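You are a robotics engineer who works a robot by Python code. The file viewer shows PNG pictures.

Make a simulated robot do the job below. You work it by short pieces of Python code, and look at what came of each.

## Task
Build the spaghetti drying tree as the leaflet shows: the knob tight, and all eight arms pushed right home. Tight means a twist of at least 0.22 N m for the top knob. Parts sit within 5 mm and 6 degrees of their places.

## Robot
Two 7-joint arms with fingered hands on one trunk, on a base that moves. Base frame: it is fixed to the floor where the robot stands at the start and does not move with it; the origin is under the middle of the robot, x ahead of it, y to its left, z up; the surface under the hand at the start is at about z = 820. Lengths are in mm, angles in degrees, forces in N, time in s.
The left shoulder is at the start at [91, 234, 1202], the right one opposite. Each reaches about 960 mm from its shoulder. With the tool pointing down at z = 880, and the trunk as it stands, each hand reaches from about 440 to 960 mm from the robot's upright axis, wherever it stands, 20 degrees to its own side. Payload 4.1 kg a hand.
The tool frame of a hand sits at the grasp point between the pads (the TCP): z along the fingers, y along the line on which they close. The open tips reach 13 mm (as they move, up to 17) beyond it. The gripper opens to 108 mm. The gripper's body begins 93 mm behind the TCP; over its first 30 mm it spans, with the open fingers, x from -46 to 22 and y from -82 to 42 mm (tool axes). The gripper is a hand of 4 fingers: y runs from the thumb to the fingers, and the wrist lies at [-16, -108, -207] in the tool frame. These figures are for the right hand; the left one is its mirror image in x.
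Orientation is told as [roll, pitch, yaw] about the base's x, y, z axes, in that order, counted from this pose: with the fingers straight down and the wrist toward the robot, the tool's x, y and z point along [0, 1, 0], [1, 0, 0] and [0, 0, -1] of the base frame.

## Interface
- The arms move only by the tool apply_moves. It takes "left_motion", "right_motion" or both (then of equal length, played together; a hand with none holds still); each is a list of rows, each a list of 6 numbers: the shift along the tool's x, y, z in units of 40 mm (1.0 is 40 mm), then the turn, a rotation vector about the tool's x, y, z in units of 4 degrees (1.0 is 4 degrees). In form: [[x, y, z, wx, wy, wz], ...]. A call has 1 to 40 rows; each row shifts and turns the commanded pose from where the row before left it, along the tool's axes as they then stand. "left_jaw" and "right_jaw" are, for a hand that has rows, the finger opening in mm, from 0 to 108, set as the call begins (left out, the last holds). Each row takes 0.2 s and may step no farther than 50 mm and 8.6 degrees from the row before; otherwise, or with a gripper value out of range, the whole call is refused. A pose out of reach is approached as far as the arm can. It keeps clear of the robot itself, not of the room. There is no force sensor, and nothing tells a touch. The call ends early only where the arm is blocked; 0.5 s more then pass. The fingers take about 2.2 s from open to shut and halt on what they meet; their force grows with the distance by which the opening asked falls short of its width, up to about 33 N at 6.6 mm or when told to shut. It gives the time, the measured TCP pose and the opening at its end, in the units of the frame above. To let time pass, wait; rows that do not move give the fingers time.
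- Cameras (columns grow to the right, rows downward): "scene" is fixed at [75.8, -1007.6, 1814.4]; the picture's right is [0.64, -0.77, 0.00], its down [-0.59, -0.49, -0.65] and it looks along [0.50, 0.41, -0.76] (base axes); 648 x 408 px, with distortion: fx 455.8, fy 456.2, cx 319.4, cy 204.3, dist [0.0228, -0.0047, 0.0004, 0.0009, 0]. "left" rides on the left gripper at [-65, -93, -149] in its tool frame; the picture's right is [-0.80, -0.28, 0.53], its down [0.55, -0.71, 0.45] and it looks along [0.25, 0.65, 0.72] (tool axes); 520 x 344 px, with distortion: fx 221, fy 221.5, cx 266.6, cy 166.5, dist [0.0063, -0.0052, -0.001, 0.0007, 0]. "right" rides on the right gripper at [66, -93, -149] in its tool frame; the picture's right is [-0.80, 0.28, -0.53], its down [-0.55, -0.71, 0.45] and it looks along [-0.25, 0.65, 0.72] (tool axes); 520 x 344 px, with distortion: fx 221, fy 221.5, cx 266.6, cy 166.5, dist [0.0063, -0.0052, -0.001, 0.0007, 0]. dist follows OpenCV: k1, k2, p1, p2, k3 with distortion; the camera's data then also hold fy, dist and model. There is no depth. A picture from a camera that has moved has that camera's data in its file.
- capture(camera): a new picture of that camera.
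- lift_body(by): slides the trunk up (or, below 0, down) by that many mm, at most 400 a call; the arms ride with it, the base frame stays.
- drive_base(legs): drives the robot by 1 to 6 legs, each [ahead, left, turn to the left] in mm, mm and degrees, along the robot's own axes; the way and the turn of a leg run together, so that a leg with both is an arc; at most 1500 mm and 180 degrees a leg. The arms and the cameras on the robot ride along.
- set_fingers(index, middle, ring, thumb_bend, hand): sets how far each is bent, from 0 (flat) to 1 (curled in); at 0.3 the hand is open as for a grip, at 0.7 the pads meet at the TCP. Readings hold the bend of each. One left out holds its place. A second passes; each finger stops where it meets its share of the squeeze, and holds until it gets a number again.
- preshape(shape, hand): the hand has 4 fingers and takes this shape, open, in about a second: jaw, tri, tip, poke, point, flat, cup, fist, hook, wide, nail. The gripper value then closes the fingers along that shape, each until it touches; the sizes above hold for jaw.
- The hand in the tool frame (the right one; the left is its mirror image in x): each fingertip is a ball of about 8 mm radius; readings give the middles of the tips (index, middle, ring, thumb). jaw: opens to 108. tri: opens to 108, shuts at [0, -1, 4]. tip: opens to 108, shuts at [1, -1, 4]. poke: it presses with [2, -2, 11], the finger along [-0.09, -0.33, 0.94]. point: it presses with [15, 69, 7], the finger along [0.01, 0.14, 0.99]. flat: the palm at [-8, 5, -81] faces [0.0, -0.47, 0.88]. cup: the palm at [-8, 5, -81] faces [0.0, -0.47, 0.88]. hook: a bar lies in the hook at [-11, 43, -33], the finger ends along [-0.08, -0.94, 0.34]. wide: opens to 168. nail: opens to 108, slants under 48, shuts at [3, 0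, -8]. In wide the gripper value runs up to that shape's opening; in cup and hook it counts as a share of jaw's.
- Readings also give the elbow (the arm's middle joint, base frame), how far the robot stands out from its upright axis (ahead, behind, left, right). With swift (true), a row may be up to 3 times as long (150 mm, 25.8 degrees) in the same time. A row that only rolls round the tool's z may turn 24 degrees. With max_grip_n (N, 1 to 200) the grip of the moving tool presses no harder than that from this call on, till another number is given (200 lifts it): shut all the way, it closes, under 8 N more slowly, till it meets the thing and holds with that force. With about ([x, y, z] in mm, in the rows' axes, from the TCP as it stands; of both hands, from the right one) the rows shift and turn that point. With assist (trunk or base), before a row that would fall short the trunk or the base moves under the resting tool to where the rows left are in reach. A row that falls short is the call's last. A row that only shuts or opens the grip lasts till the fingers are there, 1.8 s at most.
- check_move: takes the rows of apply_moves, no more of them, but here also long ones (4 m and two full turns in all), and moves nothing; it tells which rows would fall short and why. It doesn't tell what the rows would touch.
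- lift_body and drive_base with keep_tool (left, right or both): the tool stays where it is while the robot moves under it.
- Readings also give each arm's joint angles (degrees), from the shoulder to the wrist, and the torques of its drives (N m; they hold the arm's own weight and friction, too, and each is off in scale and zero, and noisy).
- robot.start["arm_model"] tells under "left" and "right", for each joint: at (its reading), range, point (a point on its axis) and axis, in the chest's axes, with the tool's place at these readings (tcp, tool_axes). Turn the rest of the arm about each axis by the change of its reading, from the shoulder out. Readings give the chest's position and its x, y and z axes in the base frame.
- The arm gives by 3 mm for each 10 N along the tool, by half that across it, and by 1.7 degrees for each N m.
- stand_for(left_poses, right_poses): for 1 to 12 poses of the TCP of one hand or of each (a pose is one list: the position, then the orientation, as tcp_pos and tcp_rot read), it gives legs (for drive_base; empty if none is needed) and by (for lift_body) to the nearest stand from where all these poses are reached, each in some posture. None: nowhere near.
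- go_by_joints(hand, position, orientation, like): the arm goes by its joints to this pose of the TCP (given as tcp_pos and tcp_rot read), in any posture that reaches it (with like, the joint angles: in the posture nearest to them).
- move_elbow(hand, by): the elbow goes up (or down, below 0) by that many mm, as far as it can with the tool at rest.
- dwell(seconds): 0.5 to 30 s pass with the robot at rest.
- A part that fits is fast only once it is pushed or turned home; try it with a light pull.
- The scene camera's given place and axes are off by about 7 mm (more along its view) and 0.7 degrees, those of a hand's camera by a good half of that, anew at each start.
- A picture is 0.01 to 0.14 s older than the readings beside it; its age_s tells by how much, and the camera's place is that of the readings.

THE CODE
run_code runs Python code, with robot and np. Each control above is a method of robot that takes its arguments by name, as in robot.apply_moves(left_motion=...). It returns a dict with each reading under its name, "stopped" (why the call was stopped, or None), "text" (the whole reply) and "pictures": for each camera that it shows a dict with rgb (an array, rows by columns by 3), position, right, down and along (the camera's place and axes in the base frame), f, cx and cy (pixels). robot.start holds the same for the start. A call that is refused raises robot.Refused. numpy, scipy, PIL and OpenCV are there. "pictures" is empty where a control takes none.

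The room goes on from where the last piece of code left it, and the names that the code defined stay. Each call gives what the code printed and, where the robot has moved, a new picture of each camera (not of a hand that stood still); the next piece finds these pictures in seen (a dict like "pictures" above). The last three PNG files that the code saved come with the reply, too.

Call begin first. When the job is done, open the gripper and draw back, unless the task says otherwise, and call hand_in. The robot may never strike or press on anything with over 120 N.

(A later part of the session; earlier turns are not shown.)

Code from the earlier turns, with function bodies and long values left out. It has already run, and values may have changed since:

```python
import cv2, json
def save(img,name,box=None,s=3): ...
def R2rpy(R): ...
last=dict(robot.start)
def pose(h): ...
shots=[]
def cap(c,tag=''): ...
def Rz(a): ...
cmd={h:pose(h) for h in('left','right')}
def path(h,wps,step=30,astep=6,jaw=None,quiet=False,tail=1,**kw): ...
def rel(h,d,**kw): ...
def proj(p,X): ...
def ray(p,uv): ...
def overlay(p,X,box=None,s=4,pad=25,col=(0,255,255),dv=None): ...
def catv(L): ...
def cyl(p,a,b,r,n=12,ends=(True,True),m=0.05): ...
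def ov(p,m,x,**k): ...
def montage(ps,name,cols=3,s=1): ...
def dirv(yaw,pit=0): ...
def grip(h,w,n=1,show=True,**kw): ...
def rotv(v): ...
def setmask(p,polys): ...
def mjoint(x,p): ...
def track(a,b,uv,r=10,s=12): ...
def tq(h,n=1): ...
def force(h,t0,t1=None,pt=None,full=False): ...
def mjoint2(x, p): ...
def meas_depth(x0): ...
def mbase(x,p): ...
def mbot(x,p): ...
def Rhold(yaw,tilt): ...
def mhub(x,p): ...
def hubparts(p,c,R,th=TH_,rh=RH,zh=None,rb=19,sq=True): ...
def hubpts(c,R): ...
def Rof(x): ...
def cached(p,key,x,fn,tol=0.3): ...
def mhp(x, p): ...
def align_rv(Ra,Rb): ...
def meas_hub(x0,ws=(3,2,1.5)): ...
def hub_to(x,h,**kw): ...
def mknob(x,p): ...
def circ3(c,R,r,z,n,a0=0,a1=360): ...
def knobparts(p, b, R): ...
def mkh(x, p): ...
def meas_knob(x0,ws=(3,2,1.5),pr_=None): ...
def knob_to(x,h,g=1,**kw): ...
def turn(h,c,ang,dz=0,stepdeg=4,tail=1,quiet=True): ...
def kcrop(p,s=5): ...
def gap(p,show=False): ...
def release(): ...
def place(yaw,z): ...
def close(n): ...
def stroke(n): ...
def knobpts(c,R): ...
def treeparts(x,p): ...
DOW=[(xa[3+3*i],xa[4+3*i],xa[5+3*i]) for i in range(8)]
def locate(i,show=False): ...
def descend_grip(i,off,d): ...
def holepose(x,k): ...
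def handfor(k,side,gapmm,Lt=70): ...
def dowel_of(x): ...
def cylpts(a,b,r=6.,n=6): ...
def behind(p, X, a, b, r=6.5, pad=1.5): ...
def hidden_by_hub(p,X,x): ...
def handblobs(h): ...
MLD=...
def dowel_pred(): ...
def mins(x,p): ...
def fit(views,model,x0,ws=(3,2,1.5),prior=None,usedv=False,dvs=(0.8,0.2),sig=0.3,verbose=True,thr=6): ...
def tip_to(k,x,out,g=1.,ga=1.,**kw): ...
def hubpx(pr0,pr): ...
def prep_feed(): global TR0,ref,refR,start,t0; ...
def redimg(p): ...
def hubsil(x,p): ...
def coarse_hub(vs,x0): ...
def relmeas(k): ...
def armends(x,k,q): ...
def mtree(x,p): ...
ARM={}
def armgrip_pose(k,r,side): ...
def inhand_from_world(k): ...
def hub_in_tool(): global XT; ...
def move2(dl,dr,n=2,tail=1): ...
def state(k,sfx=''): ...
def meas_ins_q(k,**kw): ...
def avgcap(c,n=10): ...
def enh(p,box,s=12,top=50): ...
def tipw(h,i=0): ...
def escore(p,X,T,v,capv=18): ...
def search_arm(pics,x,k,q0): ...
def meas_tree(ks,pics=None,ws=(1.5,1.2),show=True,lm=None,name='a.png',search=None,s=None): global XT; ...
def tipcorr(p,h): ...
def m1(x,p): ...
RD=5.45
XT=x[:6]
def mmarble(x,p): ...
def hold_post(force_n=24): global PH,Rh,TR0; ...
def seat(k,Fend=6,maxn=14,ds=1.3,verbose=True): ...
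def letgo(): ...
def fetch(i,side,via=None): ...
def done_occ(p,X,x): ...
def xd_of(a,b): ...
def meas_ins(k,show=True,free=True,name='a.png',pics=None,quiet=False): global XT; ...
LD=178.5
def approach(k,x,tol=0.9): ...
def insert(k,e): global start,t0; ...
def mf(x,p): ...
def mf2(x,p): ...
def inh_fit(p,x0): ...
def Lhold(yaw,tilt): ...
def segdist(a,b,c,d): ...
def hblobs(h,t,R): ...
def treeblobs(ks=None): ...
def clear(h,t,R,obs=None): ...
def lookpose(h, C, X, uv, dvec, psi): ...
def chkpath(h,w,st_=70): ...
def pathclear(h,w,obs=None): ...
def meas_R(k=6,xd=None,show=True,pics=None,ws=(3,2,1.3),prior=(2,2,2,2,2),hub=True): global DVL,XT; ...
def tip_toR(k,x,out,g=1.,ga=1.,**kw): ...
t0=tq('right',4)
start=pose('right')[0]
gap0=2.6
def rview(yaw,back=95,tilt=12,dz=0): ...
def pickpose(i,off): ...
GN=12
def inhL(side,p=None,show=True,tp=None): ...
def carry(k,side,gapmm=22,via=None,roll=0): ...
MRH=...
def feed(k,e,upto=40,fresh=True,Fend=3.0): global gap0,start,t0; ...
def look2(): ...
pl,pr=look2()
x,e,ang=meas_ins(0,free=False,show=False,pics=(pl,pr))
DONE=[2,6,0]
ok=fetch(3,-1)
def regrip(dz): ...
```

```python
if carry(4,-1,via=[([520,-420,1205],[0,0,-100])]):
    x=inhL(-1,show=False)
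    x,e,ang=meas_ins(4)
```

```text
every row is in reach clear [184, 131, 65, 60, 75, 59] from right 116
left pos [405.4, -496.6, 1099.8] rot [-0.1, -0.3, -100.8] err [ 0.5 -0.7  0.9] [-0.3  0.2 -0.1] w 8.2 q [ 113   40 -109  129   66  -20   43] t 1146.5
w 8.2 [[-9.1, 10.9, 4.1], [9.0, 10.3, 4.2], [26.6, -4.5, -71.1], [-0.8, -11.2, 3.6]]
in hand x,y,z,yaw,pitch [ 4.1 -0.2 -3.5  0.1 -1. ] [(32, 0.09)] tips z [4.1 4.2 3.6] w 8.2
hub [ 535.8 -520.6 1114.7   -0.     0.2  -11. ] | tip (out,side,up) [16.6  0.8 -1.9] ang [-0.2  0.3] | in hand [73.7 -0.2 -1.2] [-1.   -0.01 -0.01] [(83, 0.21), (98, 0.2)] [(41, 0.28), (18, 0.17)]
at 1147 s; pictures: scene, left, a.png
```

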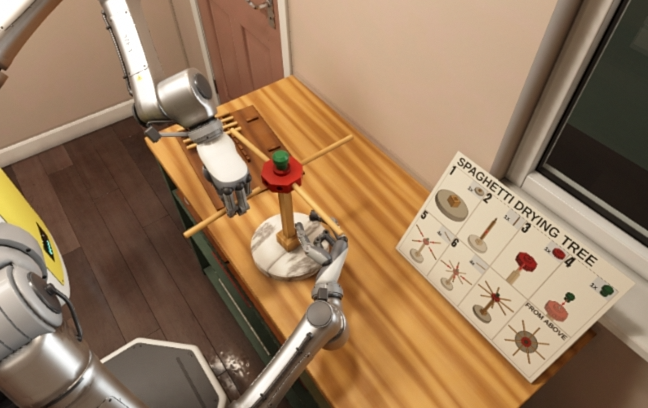

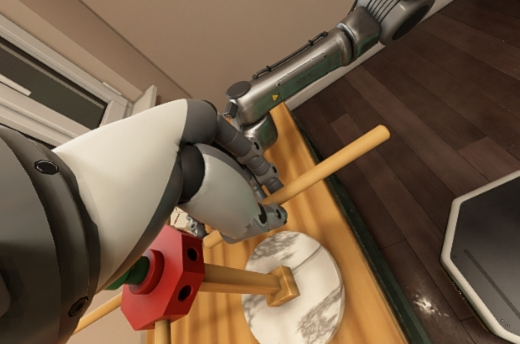

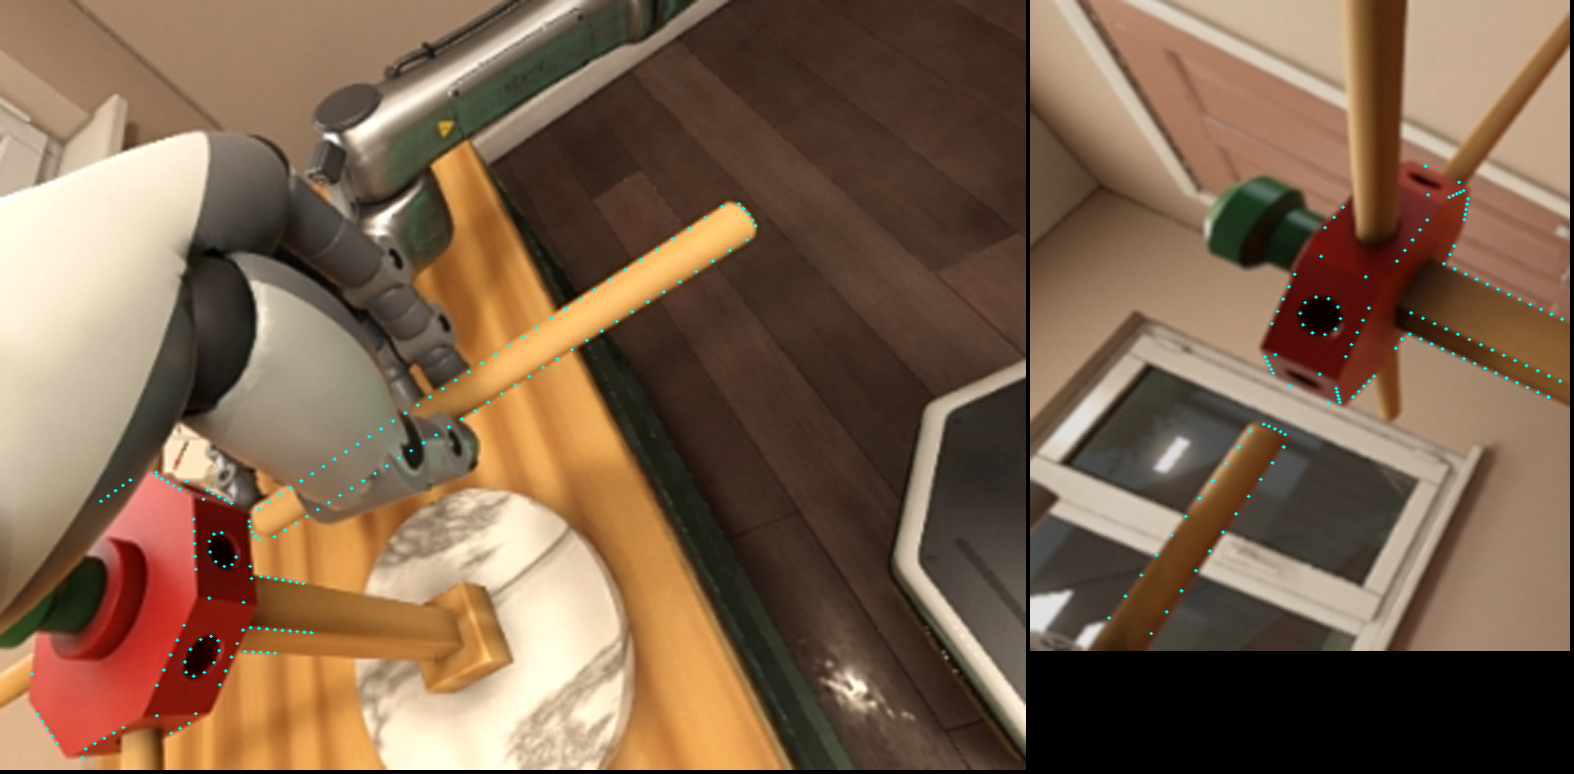

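```python
def zoomfit(k,x,s=7,r=45):
    pl,pr=[p for p in shots[-4:] if p['cam']=='left'][-1],[p for p in shots[-4:] if p['cam']=='right'][-1];h,n,up=holepose(x,k);a,d=dowel_of(x[6:]);ims=[]
    for p in(pl,pr):
        X,T,v=treeparts(x[:6],p);X2,_,v2=catv(cyl(p,a,a+d*LD,RD,50,m=0.005));c=proj(p,h+n*8)[0].astype(int)
        ims.append(overlay(p,np.vstack([X[v],X2[v2]]),box=(max(0,c[0]-r),max(0,c[1]-r),min(520,c[0]+r),min(344,c[1]+r)),s=s))
    montage(ims,'b.png',2)
x,e,ang=approach(4,x,tol=0.8);zoomfit(4,x)
```

```text
hub [ 534.3 -520.1 1115.8    0.1    0.3  -10.7] | tip (out,side,up) [ 7.3  1.6 -1.6] ang [-0.4  0.4] | in hand [73.9  0.2 -0.9] [-1.   -0.01 -0.01] [(68, 0.2), (98, 0.2)] [(36, 0.39), (20, 0.26)]
hub [ 534.2 -519.8 1114.7    0.2    0.2  -10.8] | tip (out,side,up) [3.4 0.6 0.2] ang [ 0.  -0.7] | in hand [74.3  0.5 -0.6] [-1.   -0.01 -0.  ] [(65, 0.2), (97, 0.21)] [(23, 0.22), (20, 0.21)]
at 1150 s; pictures: scene, left, a.png, b.png
```

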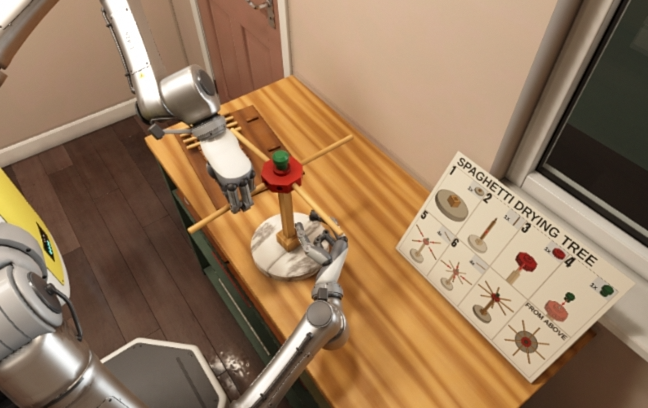

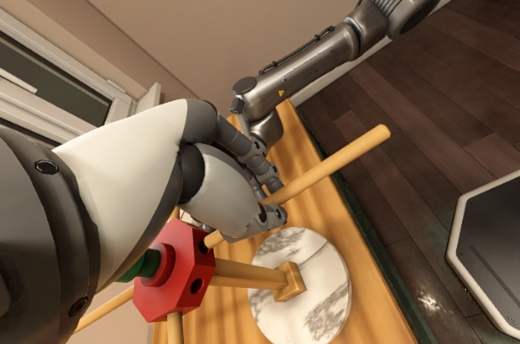

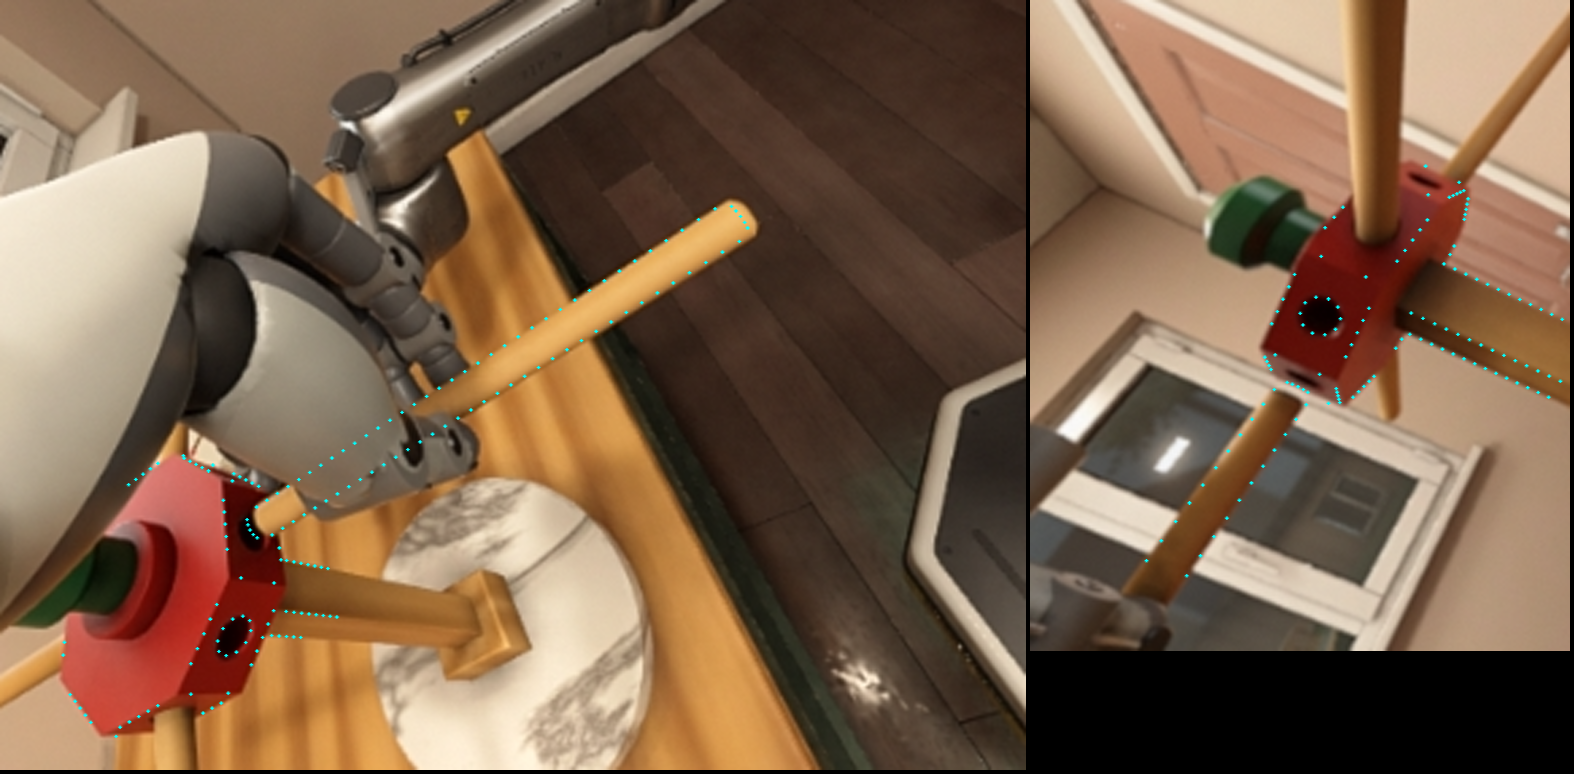

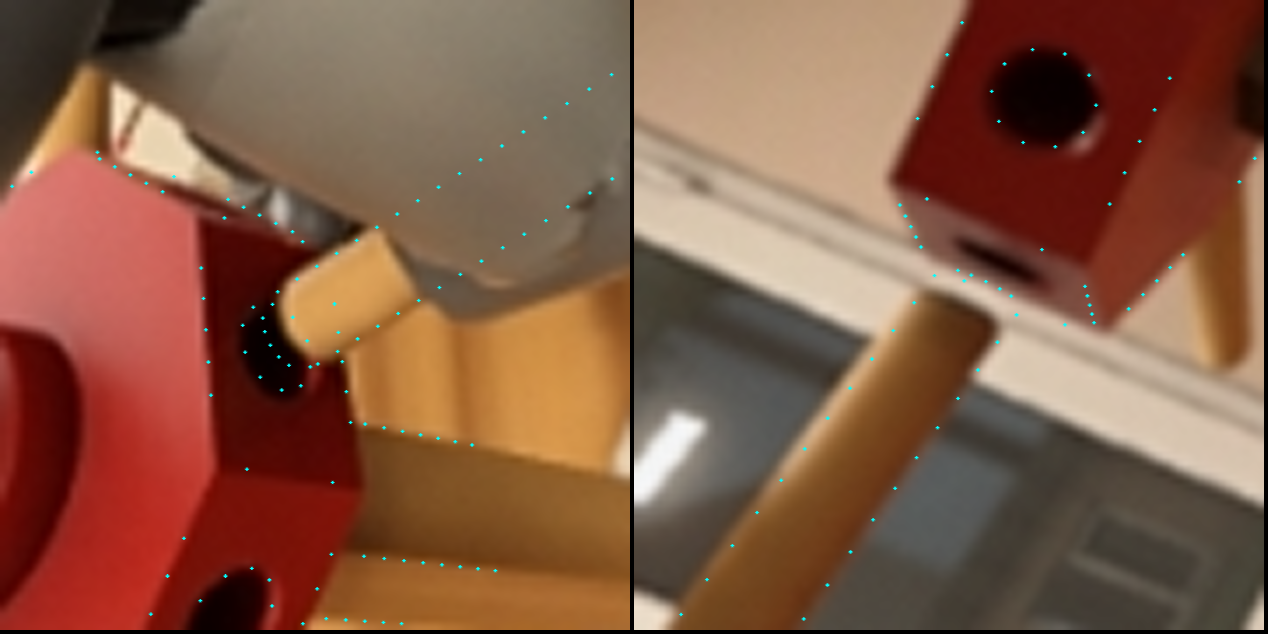

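```python
def feed(k,gap,upto=40,fresh=True,Fend=2.8):
    global t0,start,gap0
    h,n,up=holepose(XT,k);B=np.array([n,np.cross(up,n),up]);out=[]
    if fresh: t0=tq('left',4);start=pose('left')[0];gap0=gap
    dep=(start-pose('left')[0])@n-gap0;F=B@force('left',t0)
    for i in range(34):
        ds=2 if dep<5 else 3.5 if dep<18 else 2 if (dep<23 and F[0]>-1.2) else 1.1
        lat=-0.15*np.clip(F[1],-5,5)*B[1]*(abs(F[1])>1.8)-0.2*np.clip(F[2],-5,5)*B[2]*(abs(F[2])>2.)
        rel('left',-n*ds+lat*(dep>5),step=1.1 if ds<=2 else 1.8,tail=1,quiet=True);F=B@force('left',t0,tq('left',2));dd=B@(pose('left')[0]-start);dep=-dd[0]-gap0
        out.append('%.1f [%.1f %.1f] F %.1f %.1f %.1f w %.1f'%(dep,dd[1],dd[2],*F,last['left_grip_width']))
        if F[0]<-Fend or np.abs(F[1:]).max()>6 or dep>upto or last['left_grip_width']<4.5: break
    print('\n'.join(out));return dep,F
dep,F=feed(4,6.5);pl,pr=look2()
```

```text
-5.6 [1.2 1.0] F -0.4 0.2 0.5 w 8.3
-3.5 [0.8 0.6] F 0.2 -1.3 2.1 w 7.8
-0.8 [0.1 0.0] F 0.3 -0.6 1.0 w 7.8
0.8 [-0.8 0.8] F 0.7 -1.1 1.3 w 7.5
4.1 [1.3 0.7] F -0.1 -0.8 1.5 w 0.0
at 1155 s; pictures: scene, left, a.png
```

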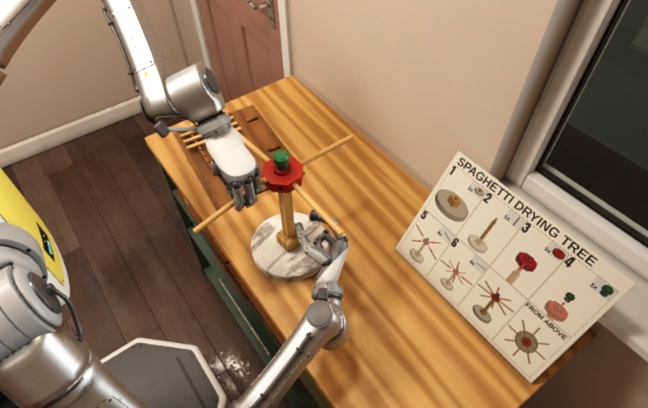

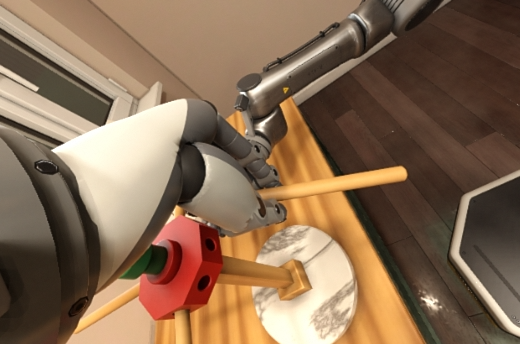

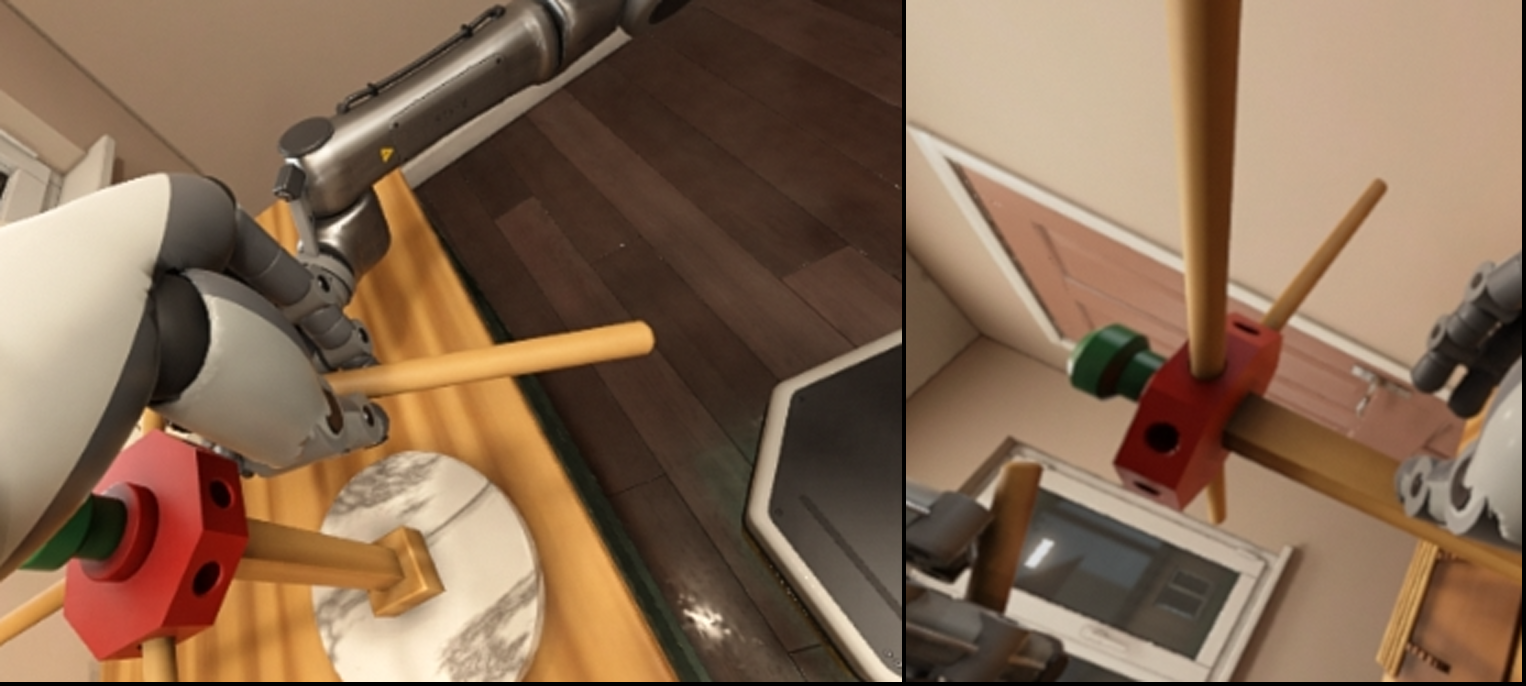

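```python
pl,pr,ps=cap('left'),cap('right'),cap('scene');print(last['time_s'],last['left_fingertips'],last['left_bend'],last['left_grip_width'])
montage([cv2.resize(pl['rgb'][120:290,170:430],None,fx=3.5,fy=3.5,interpolation=cv2.INTER_CUBIC),cv2.resize(pr['rgb'][190:344,0:160],None,fx=4,fy=4,interpolation=cv2.INTER_CUBIC),cv2.resize(ps['rgb'][130:260,170:320],None,fx=6,fy=6,interpolation=cv2.INTER_CUBIC)],'a.png',2)
from scipy.optimize import least_squares
def rs(x):
    a,d=dowel_of(x);b=a+d*177
    def ld(p,uv):
        u=proj(p,np.array([a,b]));t=u[1]-u[0];t/=np.linalg.norm(t);return (np.array(uv)-u[0])@np.array([-t[1],t[0]])
    return np.r_[proj(pr,a)[0]-(73,232),proj(pl,b)[0]-(403,173.5),ld(pl,(270,193)),ld(pr,(59,290))]
s=least_squares(rs,np.r_[490,-510,1120,169,-20]);print(s.x,s.fun);t,R=pl['tcp'];a,d=dowel_of(s.x);print('in hand tip',R.T@(a-t),'d',R.T@d,'end',R.T@(a+d*177-t))
```

```text
1155.4 [[-9.1, 8.6, 5.0], [10.0, 5.9, 4.9], [26.4, -7.9, -62.0], [-0.6, -9.1, 4.1]] [0.68, 0.7, 0.96, 0.7] 0.0
[ 465.8  -519.42 1143.8   160.19  -32.25] [-18.58  15.7   -0.    -0.    -0.   -23.81]
in hand tip [ 42.33  10.78 -41.14] d [-0.84 -0.14  0.52] end [-106.29  -14.12   51.72]
at 1155 s; pictures: a.png
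```

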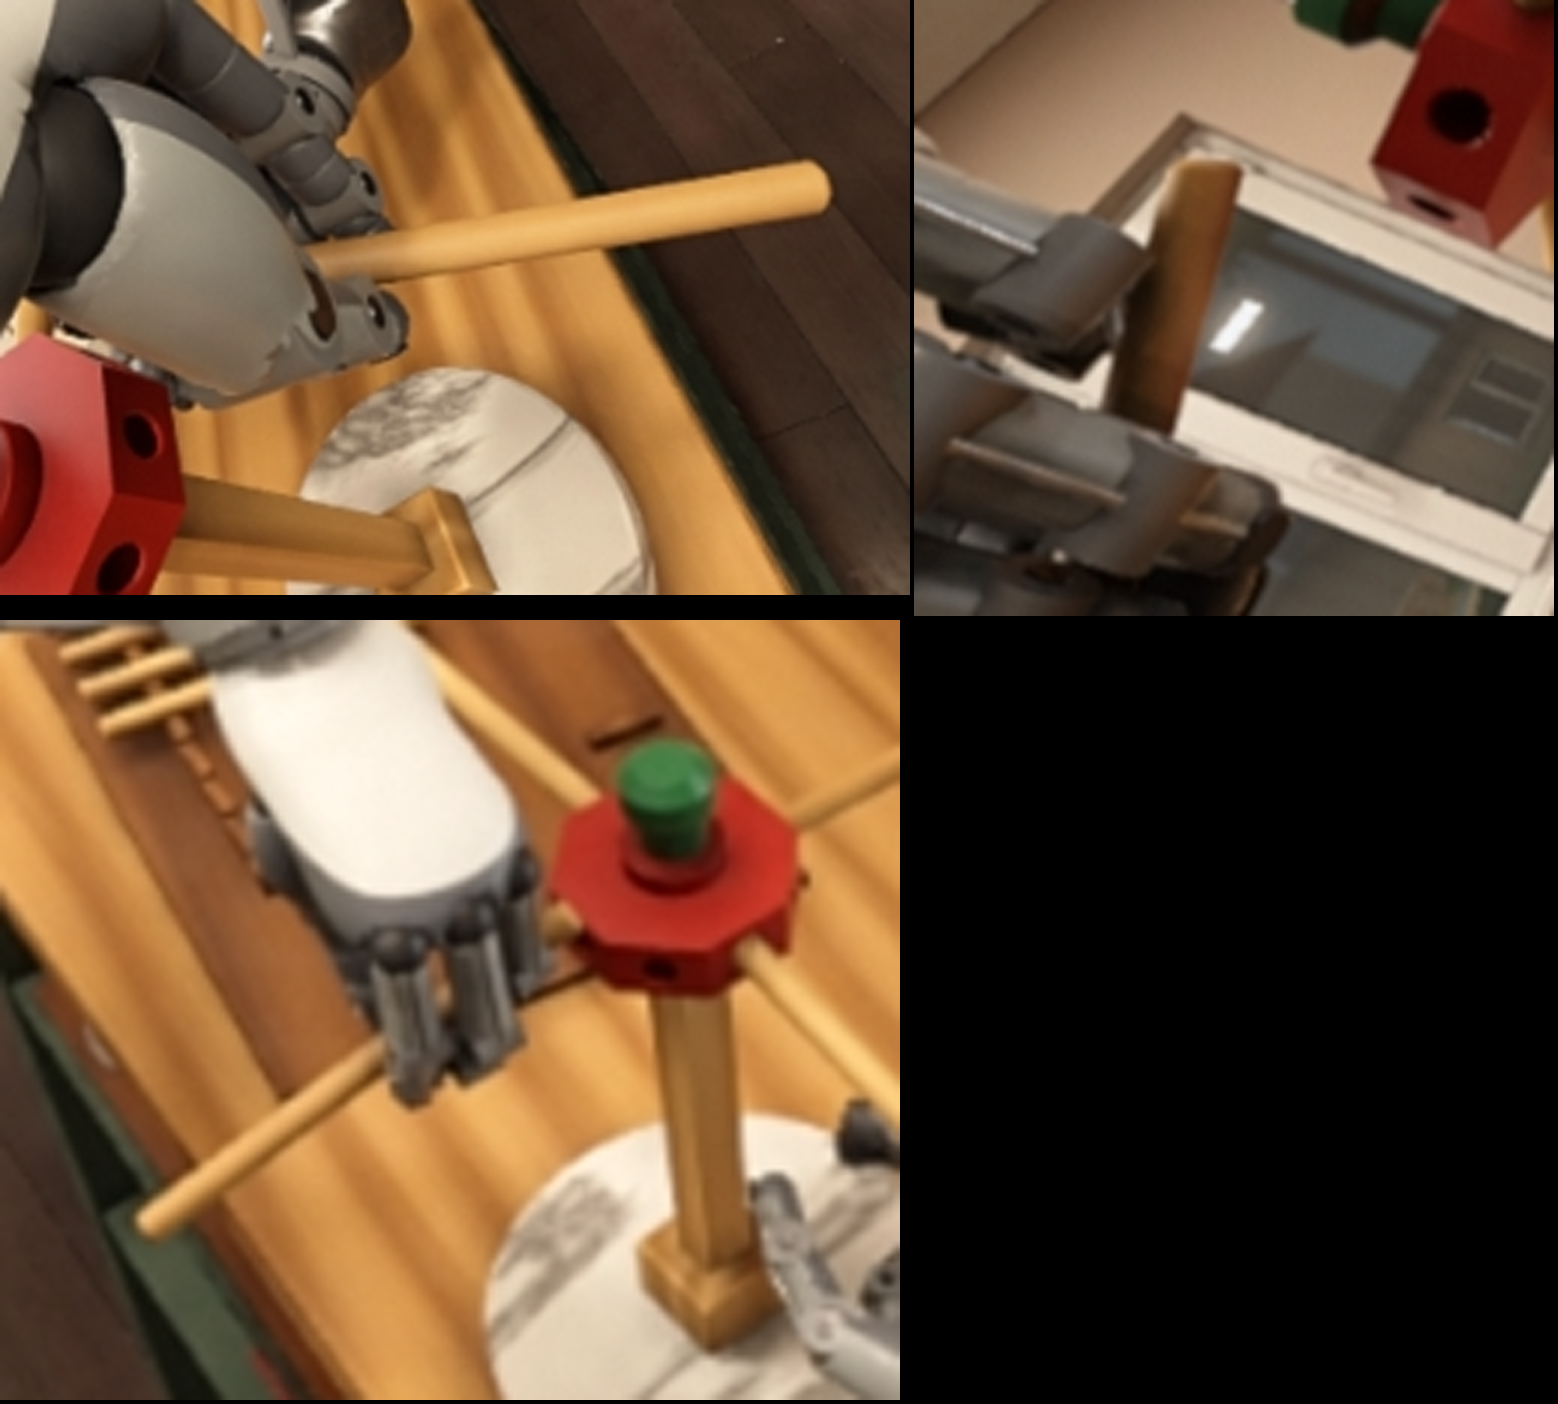

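```python
def rs(x):
    a,d=dowel_of(x);b=a+d*177
    def ld(p,uv,s0,s1):
        u=proj(p,np.array([a+d*s0,a+d*s1]));t=u[1]-u[0];t/=np.linalg.norm(t);return (np.array(uv)-u[0])@np.array([-t[1],t[0]])
    return np.r_[proj(pr,a)[0]-(73.3,231.5),proj(pl,b)[0]-(404,173.3),ld(pl,(270,194),60,177),ld(pr,(58.5,295),0,50)]
s=least_squares(rs,np.r_[470,-510,1135,169,-25]);print(s.x,s.fun);t,R=pl['tcp'];a,d=dowel_of(s.x);ai,di=R.T@(a-t),R.T@d;print('in hand tip',ai,'d',di,'at x=0',ai-di*ai[0]/di[0],'end',R.T@(a+d*177-t))
for p in(pl,pr): p.pop('dv',None)
setmask(pl,[MLD]);setmask(pr,[MRH])
def md(x,p):
    a,d=dowel_of(x)
    return catv(cyl(p,a,a+d*177,RD-.2,36,m=0.015)) if p['cam']=='left' else catv(cyl(p,a,a+d*40,RD-.2,12,ends=(True,False)))
montage([ov(pl,md,s.x,s=3),ov(pr,md,s.x,s=4)],'a.png',2)
```

```text
[ 477.14 -530.78 1136.51  154.89  -23.16] [ 1.21  0.97 -0.54  0.56  0.13 -1.5 ]
in hand tip [ 55.43  19.91 -33.7 ] d [-0.89 -0.24  0.38] at x=0 [ 0.    5.28 -9.89] end [-102.62  -21.81   34.19]
at 1155 s; pictures: a.png
```

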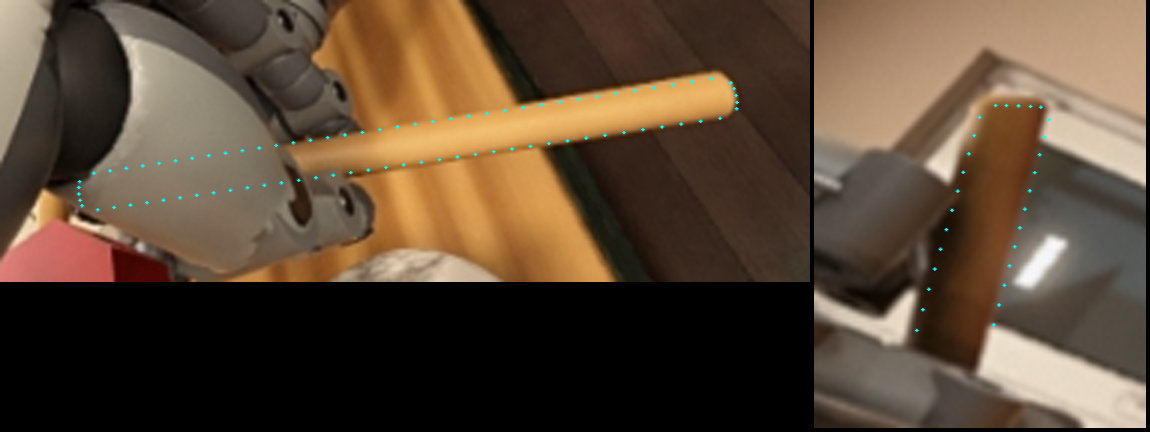

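```python
xs=s.x.copy();p0,R0_=cmd['left'];dh=dirv(xs[3]);D=Rz(159.6-xs[3])@rotv(np.cross(dh,[0,0,1])*17)
RT=D@R0_;print(R2rpy(RT),RT@di)
w=[(p0+[-4,1,45],None),(p0+[0,10,115],RT),([520,-400,1215],None)]
ok,c=chkpath('left',w);print(c,pathclear('left',w))
ctr=np.r_[DOW[1][:2],847.5]+dirv(159.6)*8;PT=ctr-RT@(ai+di*88.5);print(PT)
w2=[([640,-230,1205],None),(np.r_[PT[:2],1000],None),(PT+[0,0,35],None),(PT,None)]
ok2,c=chkpath('left',w+w2);print(c,pathclear('left',w+w2))
if ok:
    path('left',w[:2],step=9,astep=2,tail=0);p_1=cap('left')
    path('left',w[2:],step=14,astep=2,tail=1);p_2=cap('left')
    montage([pl,p_1,p_2],'a.png',3)
```

```text
[-15.92   4.29 -96.21] [-0.93  0.35 -0.11]
every row is in reach [41, 53, 68]
[ 662.47 -160.38  841.21]
every row is in reach [41, 53, 68, 83, 106, 137, 181]
left pos [424.0, -490.7, 1219.6] rot [-16.0, 4.4, -96.5] err [-1.7 -2.2  3.5] [ 0.1  0.1 -0.3] w 0.0 q [115  45 -88 114 131 -42   3] t 1158.9
left pos [519.8, -399.6, 1214.9] rot [-16.0, 4.4, -96.5] err [-0.2  0.4 -0.1] [ 0.1  0.1 -0.3] w 0.0 q [107  55 -85 107 136 -55 -13] t 1161.6
at 1162 s; pictures: scene, left, a.png
```

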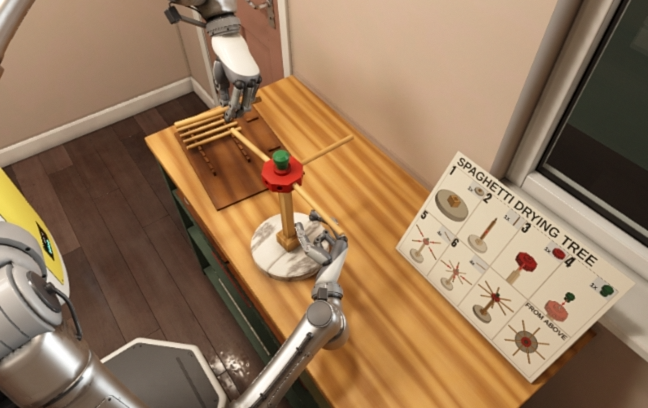

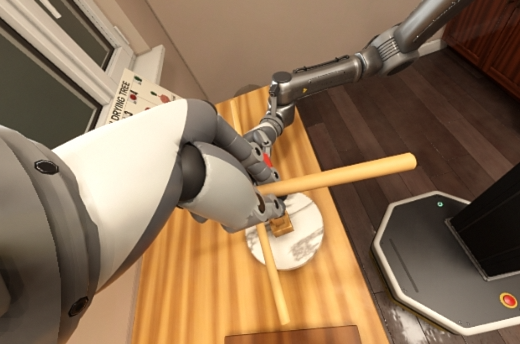

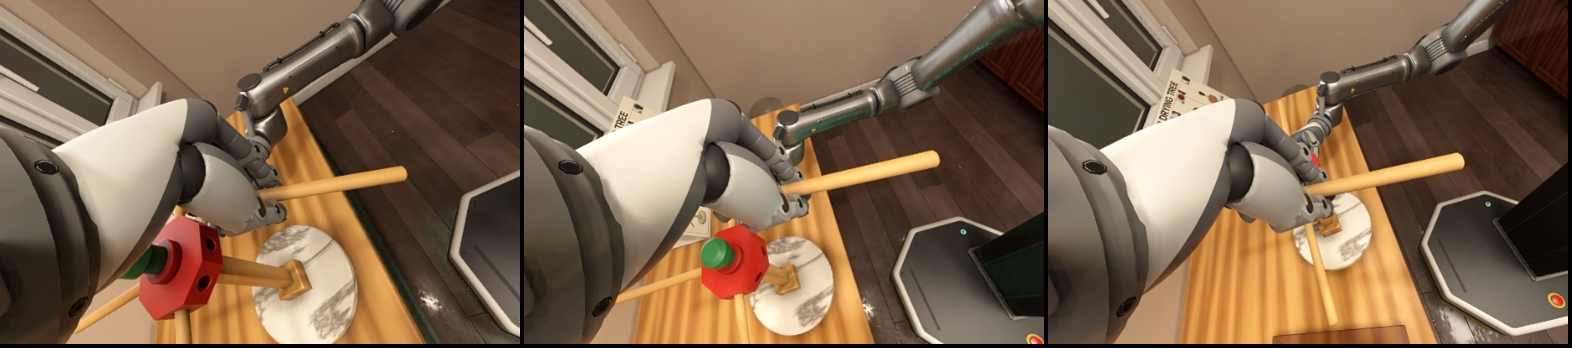

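```python
path('left',[([640,-230,1205],None),(np.r_[PT[:2],1000],None),(PT+[0,0,45],None)],step=16,tail=2)
pl=cap('left');print(last['left_fingertips'],last['left_grip_width']);save(pl['rgb'],'a.png',(130,60,480,330),4)
```

```text
left pos [663.3, -163.1, 886.8] rot [-16.1, 4.4, -96.5] err [ 0.8 -2.7  0.6] [ 0.1  0.2 -0.3] w 0.0 q [ 70  57 -88  78 131 -59 -62] t 1170.4
[[-8.7, 5.3, 4.0], [9.1, 1.6, 2.4], [27.2, -4.4, -69.8], [-1.7, -4.5, 2.3]] 0.0
at 1170 s; pictures: scene, left, a.png
```

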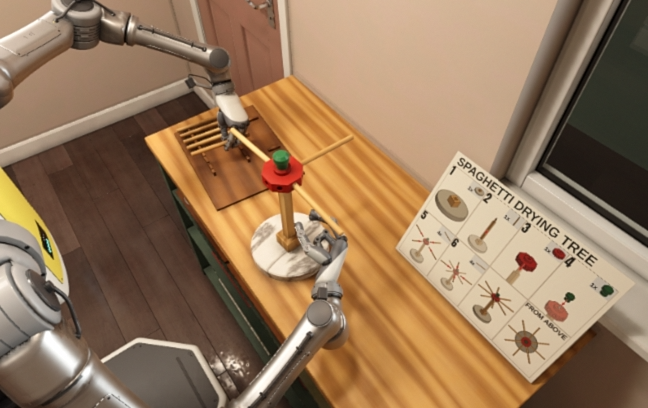

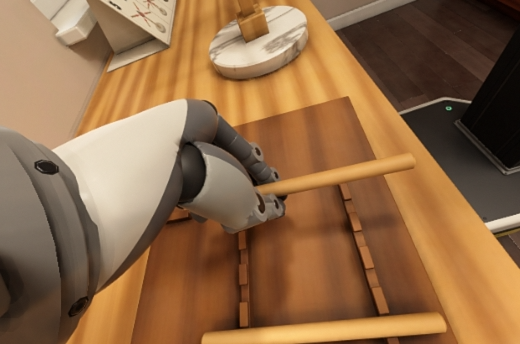

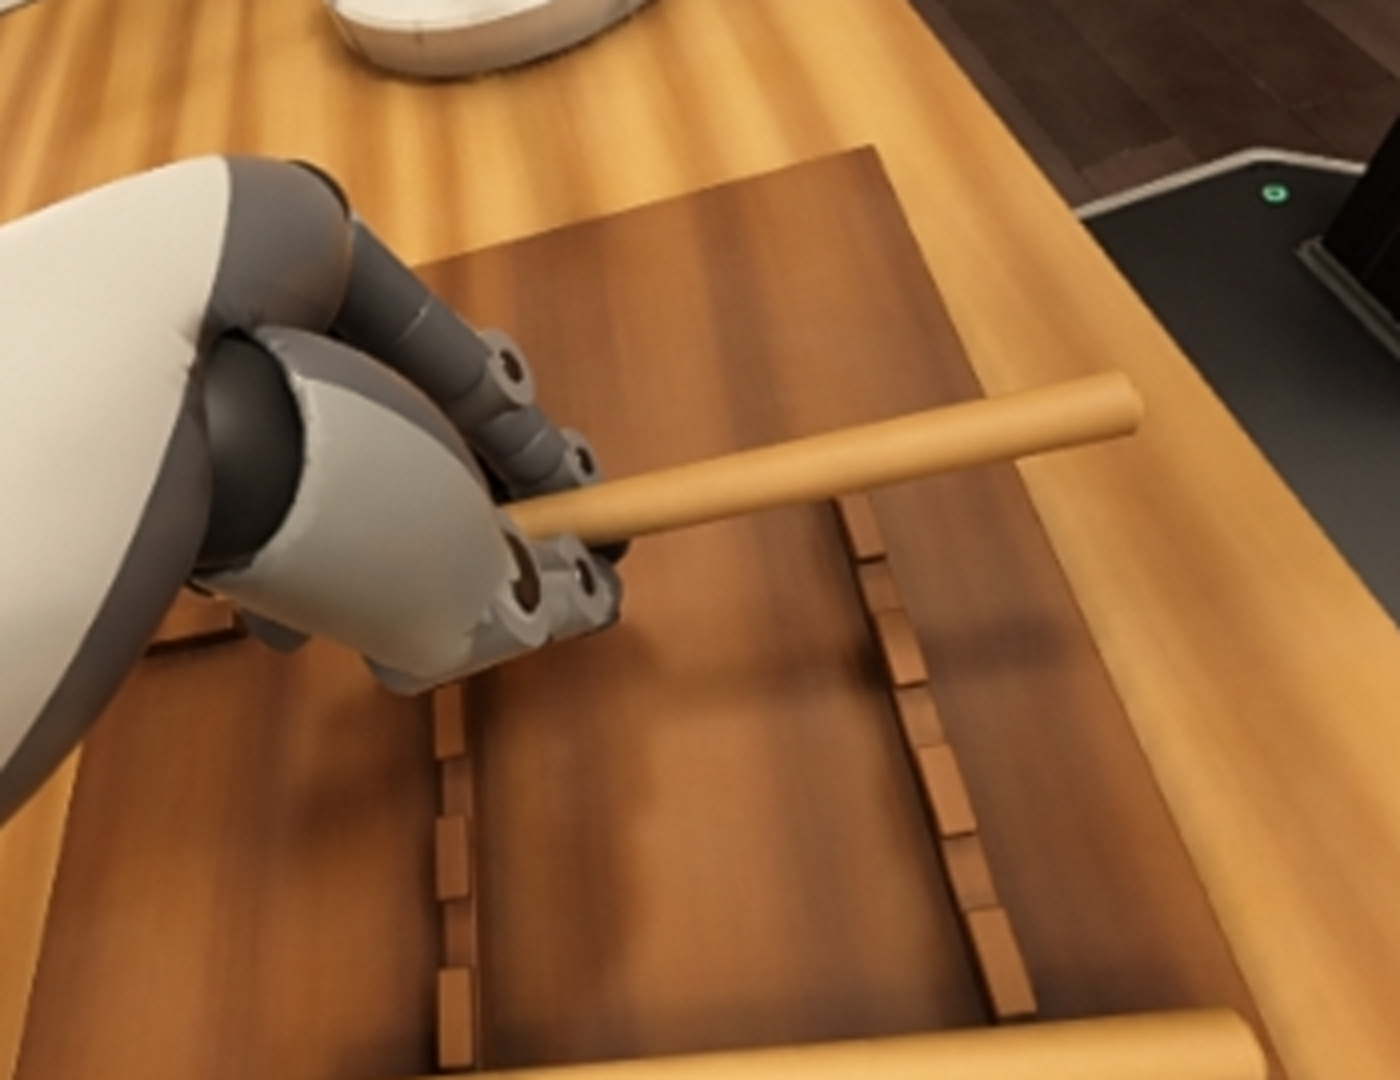

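```python
pr=avgcap('right',4);ps=avgcap('scene',3);pl=avgcap('left',3);t,R=pl['tcp']
c=proj(pr,t)[0].astype(int);print(c)
setmask(pl,[MLD])
def m1(x,p):
    b=t+R@x[:3];d=R@dirv(x[3],x[4]);return catv(cyl(p,b,b+d*177,RD-.2,50,ends=(True,False),m=0.01))
best=[]
for dist in(175,182,189,196):
    o,d_=ray(pl,(412.5,161));d_/=np.linalg.norm(d_);b=R.T@(o+d_*dist-t)
    o,d2=ray(pl,(270,189));d2/=np.linalg.norm(d2);o_=R.T@(o-t);d2=R.T@d2;a=o_+d2*(1.5-o_[1])/d2[1];dd=(a-b)/np.linalg.norm(a-b)
    x0=np.r_[b,np.degrees(np.arctan2(dd[1],dd[0])),np.degrees(np.arcsin(dd[2]))]
    x,sd=fit([pl],m1,x0,ws=(2,1.5),prior=[8,8,8,4,4],thr=4,verbose=False);print(dist,x0.round(1),x.round(1),sd.round(1),fit.q)
u=proj(ps,t)[0].astype(int)
montage([cv2.resize(pr['rgb'][max(0,c[1]-70):c[1]+70,c[0]-70:c[0]+70],None,fx=5,fy=5,interpolation=cv2.INTER_CUBIC),cv2.resize(ps['rgb'][100:220,160:290],None,fx=6,fy=6,interpolation=cv2.INTER_CUBIC)],'a.png',2)
```

```text
[251 282]
175 [-105.1  -30.9    3.7   19.   -10.1] [-102.7  -32.5   -2.4   14.7  -16.1] [0.4 0.8 1.8 1.  1.7] [(41, 0.16)]
182 [-106.7  -28.1    9.9   17.2  -13.4] [-102.9  -31.9   -1.2   13.6  -17.9] [0.4 0.8 1.7 1.  1.7] [(40, 0.13)]
189 [-108.4  -25.4   16.1   15.4  -16.6] [-110.3  -21.9   20.4   16.5  -13. ] [0.6 1.3 2.6 1.3 2.3] [(50, 0.14)]
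196 [-110.1  -22.6   22.3   13.7  -19.6] [-110.1  -22.    20.5   16.3  -13.8] [0.7 1.4 2.8 1.3 2.3] [(49, 0.18)]
at 1170 s; pictures: a.png
```

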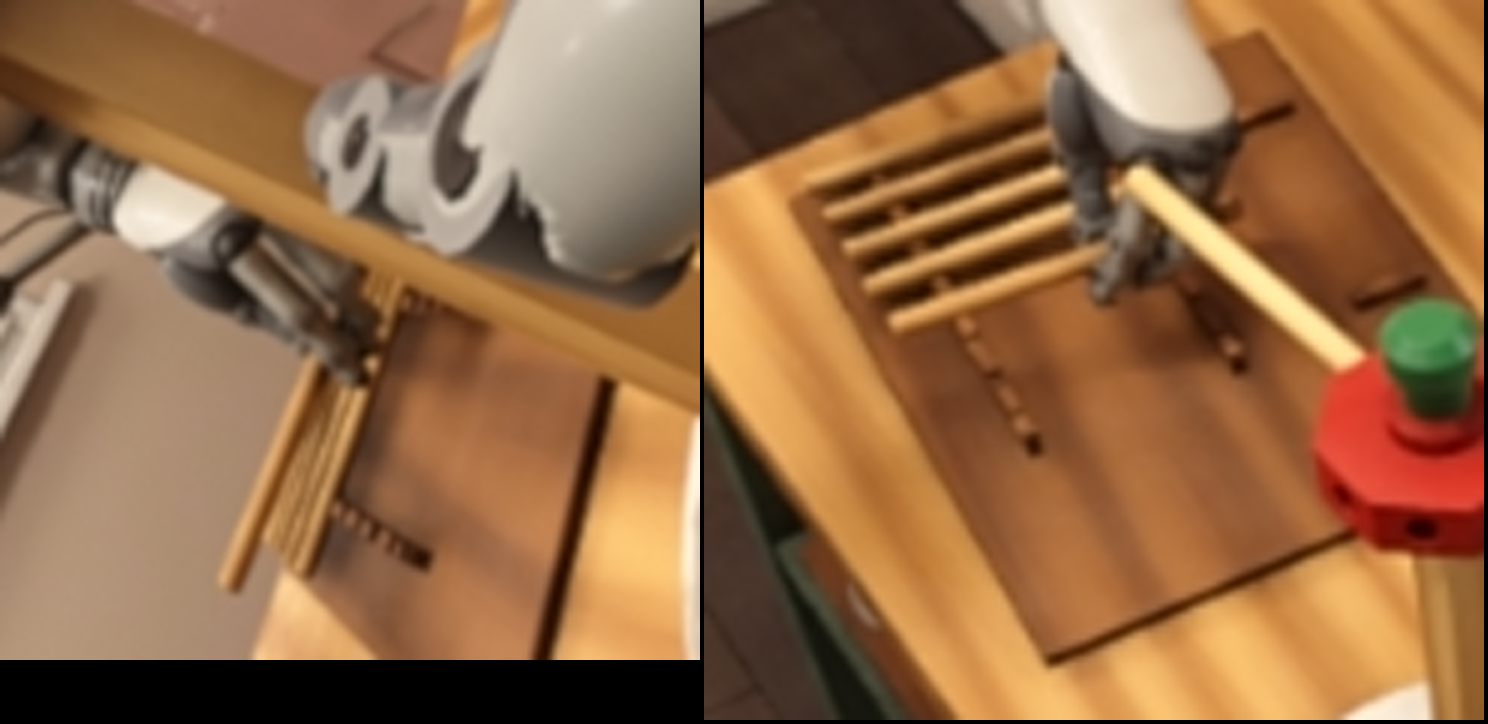

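```python
def rs(x):
    b,d=dowel_of(x)
    def ld(p,uv,s0,s1):
        u=proj(p,np.array([b+d*s0,b+d*s1]));t=u[1]-u[0];t/=np.linalg.norm(t);return (np.array(uv)-u[0])@np.array([-t[1],t[0]])
    return np.r_[proj(pr,b)[0]-(226.7,328.6),(proj(pl,b)[0]-(412.5,160.5))*2,2*ld(pl,(270,188.7),0,110),ld(pr,(243,287),0,80)]
s=least_squares(rs,np.r_[555,-120,895,-20,0]);print(s.x,s.fun);b,d=dowel_of(s.x);bi,di=R.T@(b-t),R.T@d;print('in hand end',bi,'d',di,'at x=0',bi-di*bi[0]/di[0],'tip',bi+di*177)
pts=[]
for j in range(5):
    c=np.r_[DOW[j][:2],847.5-5.45];dd=dirv(DOW[j][2]);pts+=[c+dd*s_ for s_ in np.arange(-90,91,5)]
im=overlay(pl,np.array(pts+[b+d*s_ for s_ in range(0,177,8)]),box=(130,60,480,344),s=4);montage([im],'a.png',1)
```

```text
[ 560.94 -125.41  908.21  -22.04   -1.52] [-0.62  0.47 -0.1   0.06 -0.   -0.  ]
in hand end [-107.18  -27.43   10.78] d [ 0.93  0.27 -0.26] at x=0 [  0.     3.68 -19.44] tip [ 56.89  20.19 -35.48]
at 1170 s; pictures: a.png
```

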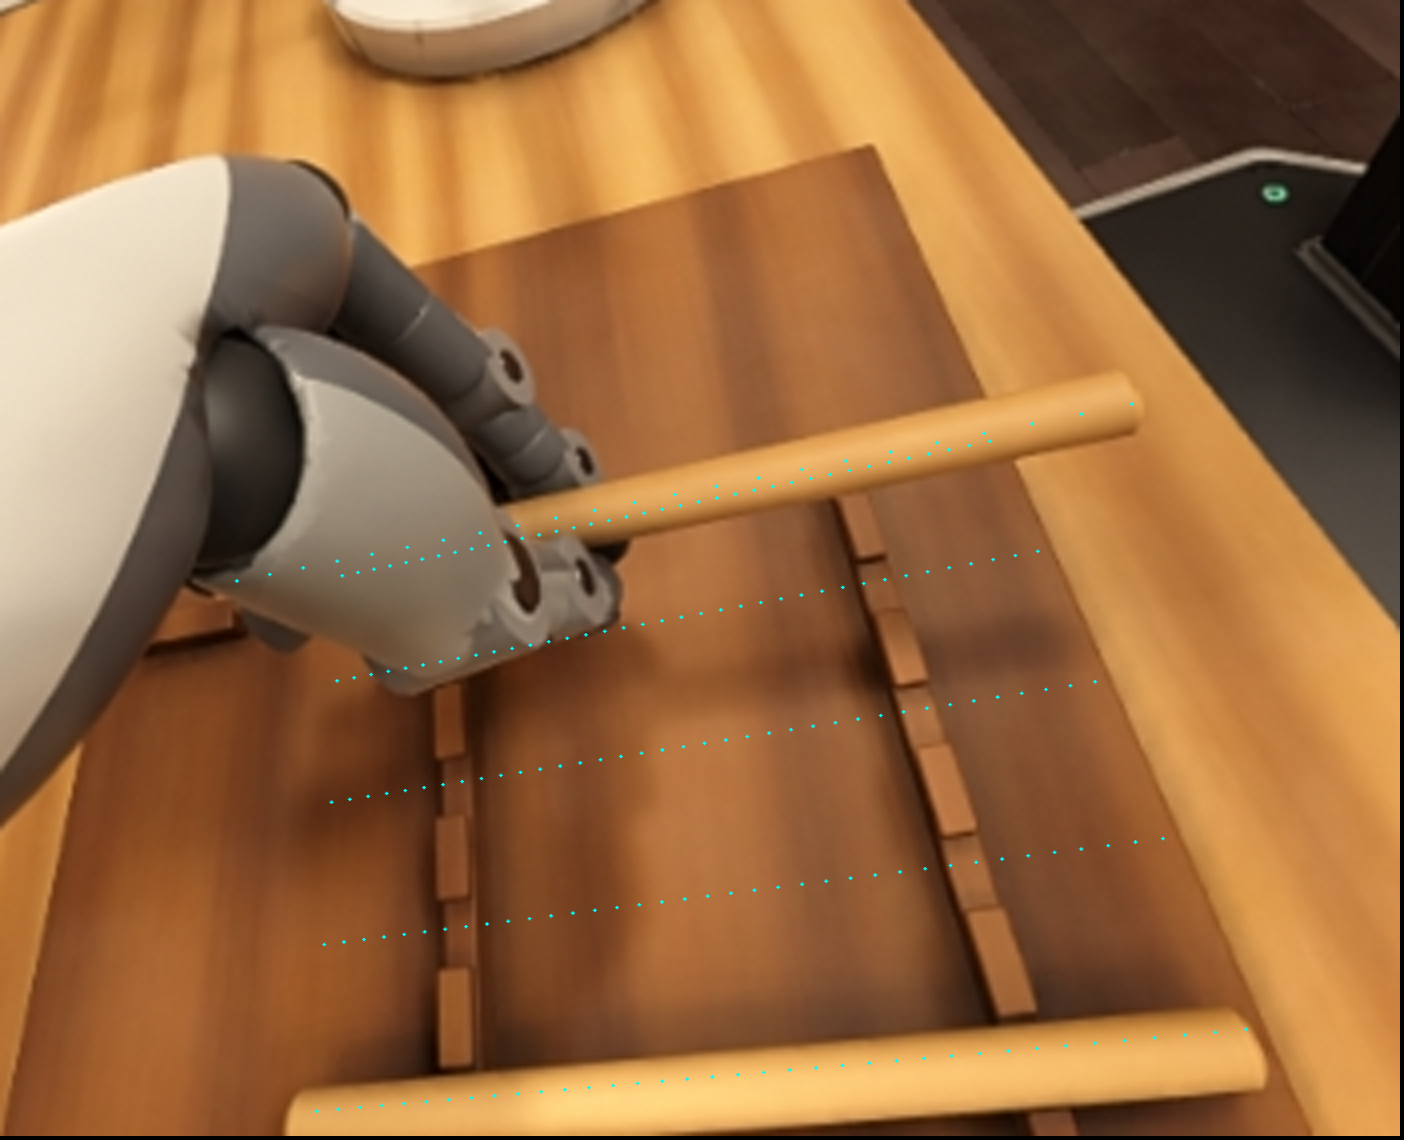

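```python
rel('left',dirv(159.6)*4+[0,0,-28],step=7,tail=1,quiet=True);t0=tq('left',3)
for i in range(14):
    rel('left',[0,0,-2],step=2,tail=1,quiet=True);F=force('left',t0,tq('left',2));print(pose('left')[0].round(1),F.round(1))
    if F[2]<-3.5: break
pl,pr=cap('left'),cap('right');c=proj(pr,pose('left')[0])[0].astype(int)
montage([cv2.resize(pl['rgb'][90:300,150:470],None,fx=3,fy=3,interpolation=cv2.INTER_CUBIC),cv2.resize(pr['rgb'][max(0,c[1]-60):c[1]+60,c[0]-60:c[0]+60],None,fx=5,fy=5,interpolation=cv2.INTER_CUBIC)],'a.png',2)
```

```text
[ 658.6 -161.5  857.7] [-0.6 -0.4 -0.4]
[ 657.5 -161.6  855.2] [-0.4  0.   0.1]
[ 658.  -162.5  853.4] [-0.6 -0.1 -0.5]
[ 657.9 -162.8  850.6] [-0.4 -0.   0.4]
[ 658.6 -161.1  850.6] [-0.5 -0.2 -0.4]
[ 657.9 -162.1  846.6] [-0.3 -0.  -1.1]
[ 658.7 -161.3  845.3] [-0.3 -0.2 -0.5]
[ 657.1 -161.6  845.3] [-0.1  0.5 -2.7]
[ 658.1 -162.   843. ] [ 0.9  0.7 -6.3]
at 1180 s; pictures: scene, left, a.png
```

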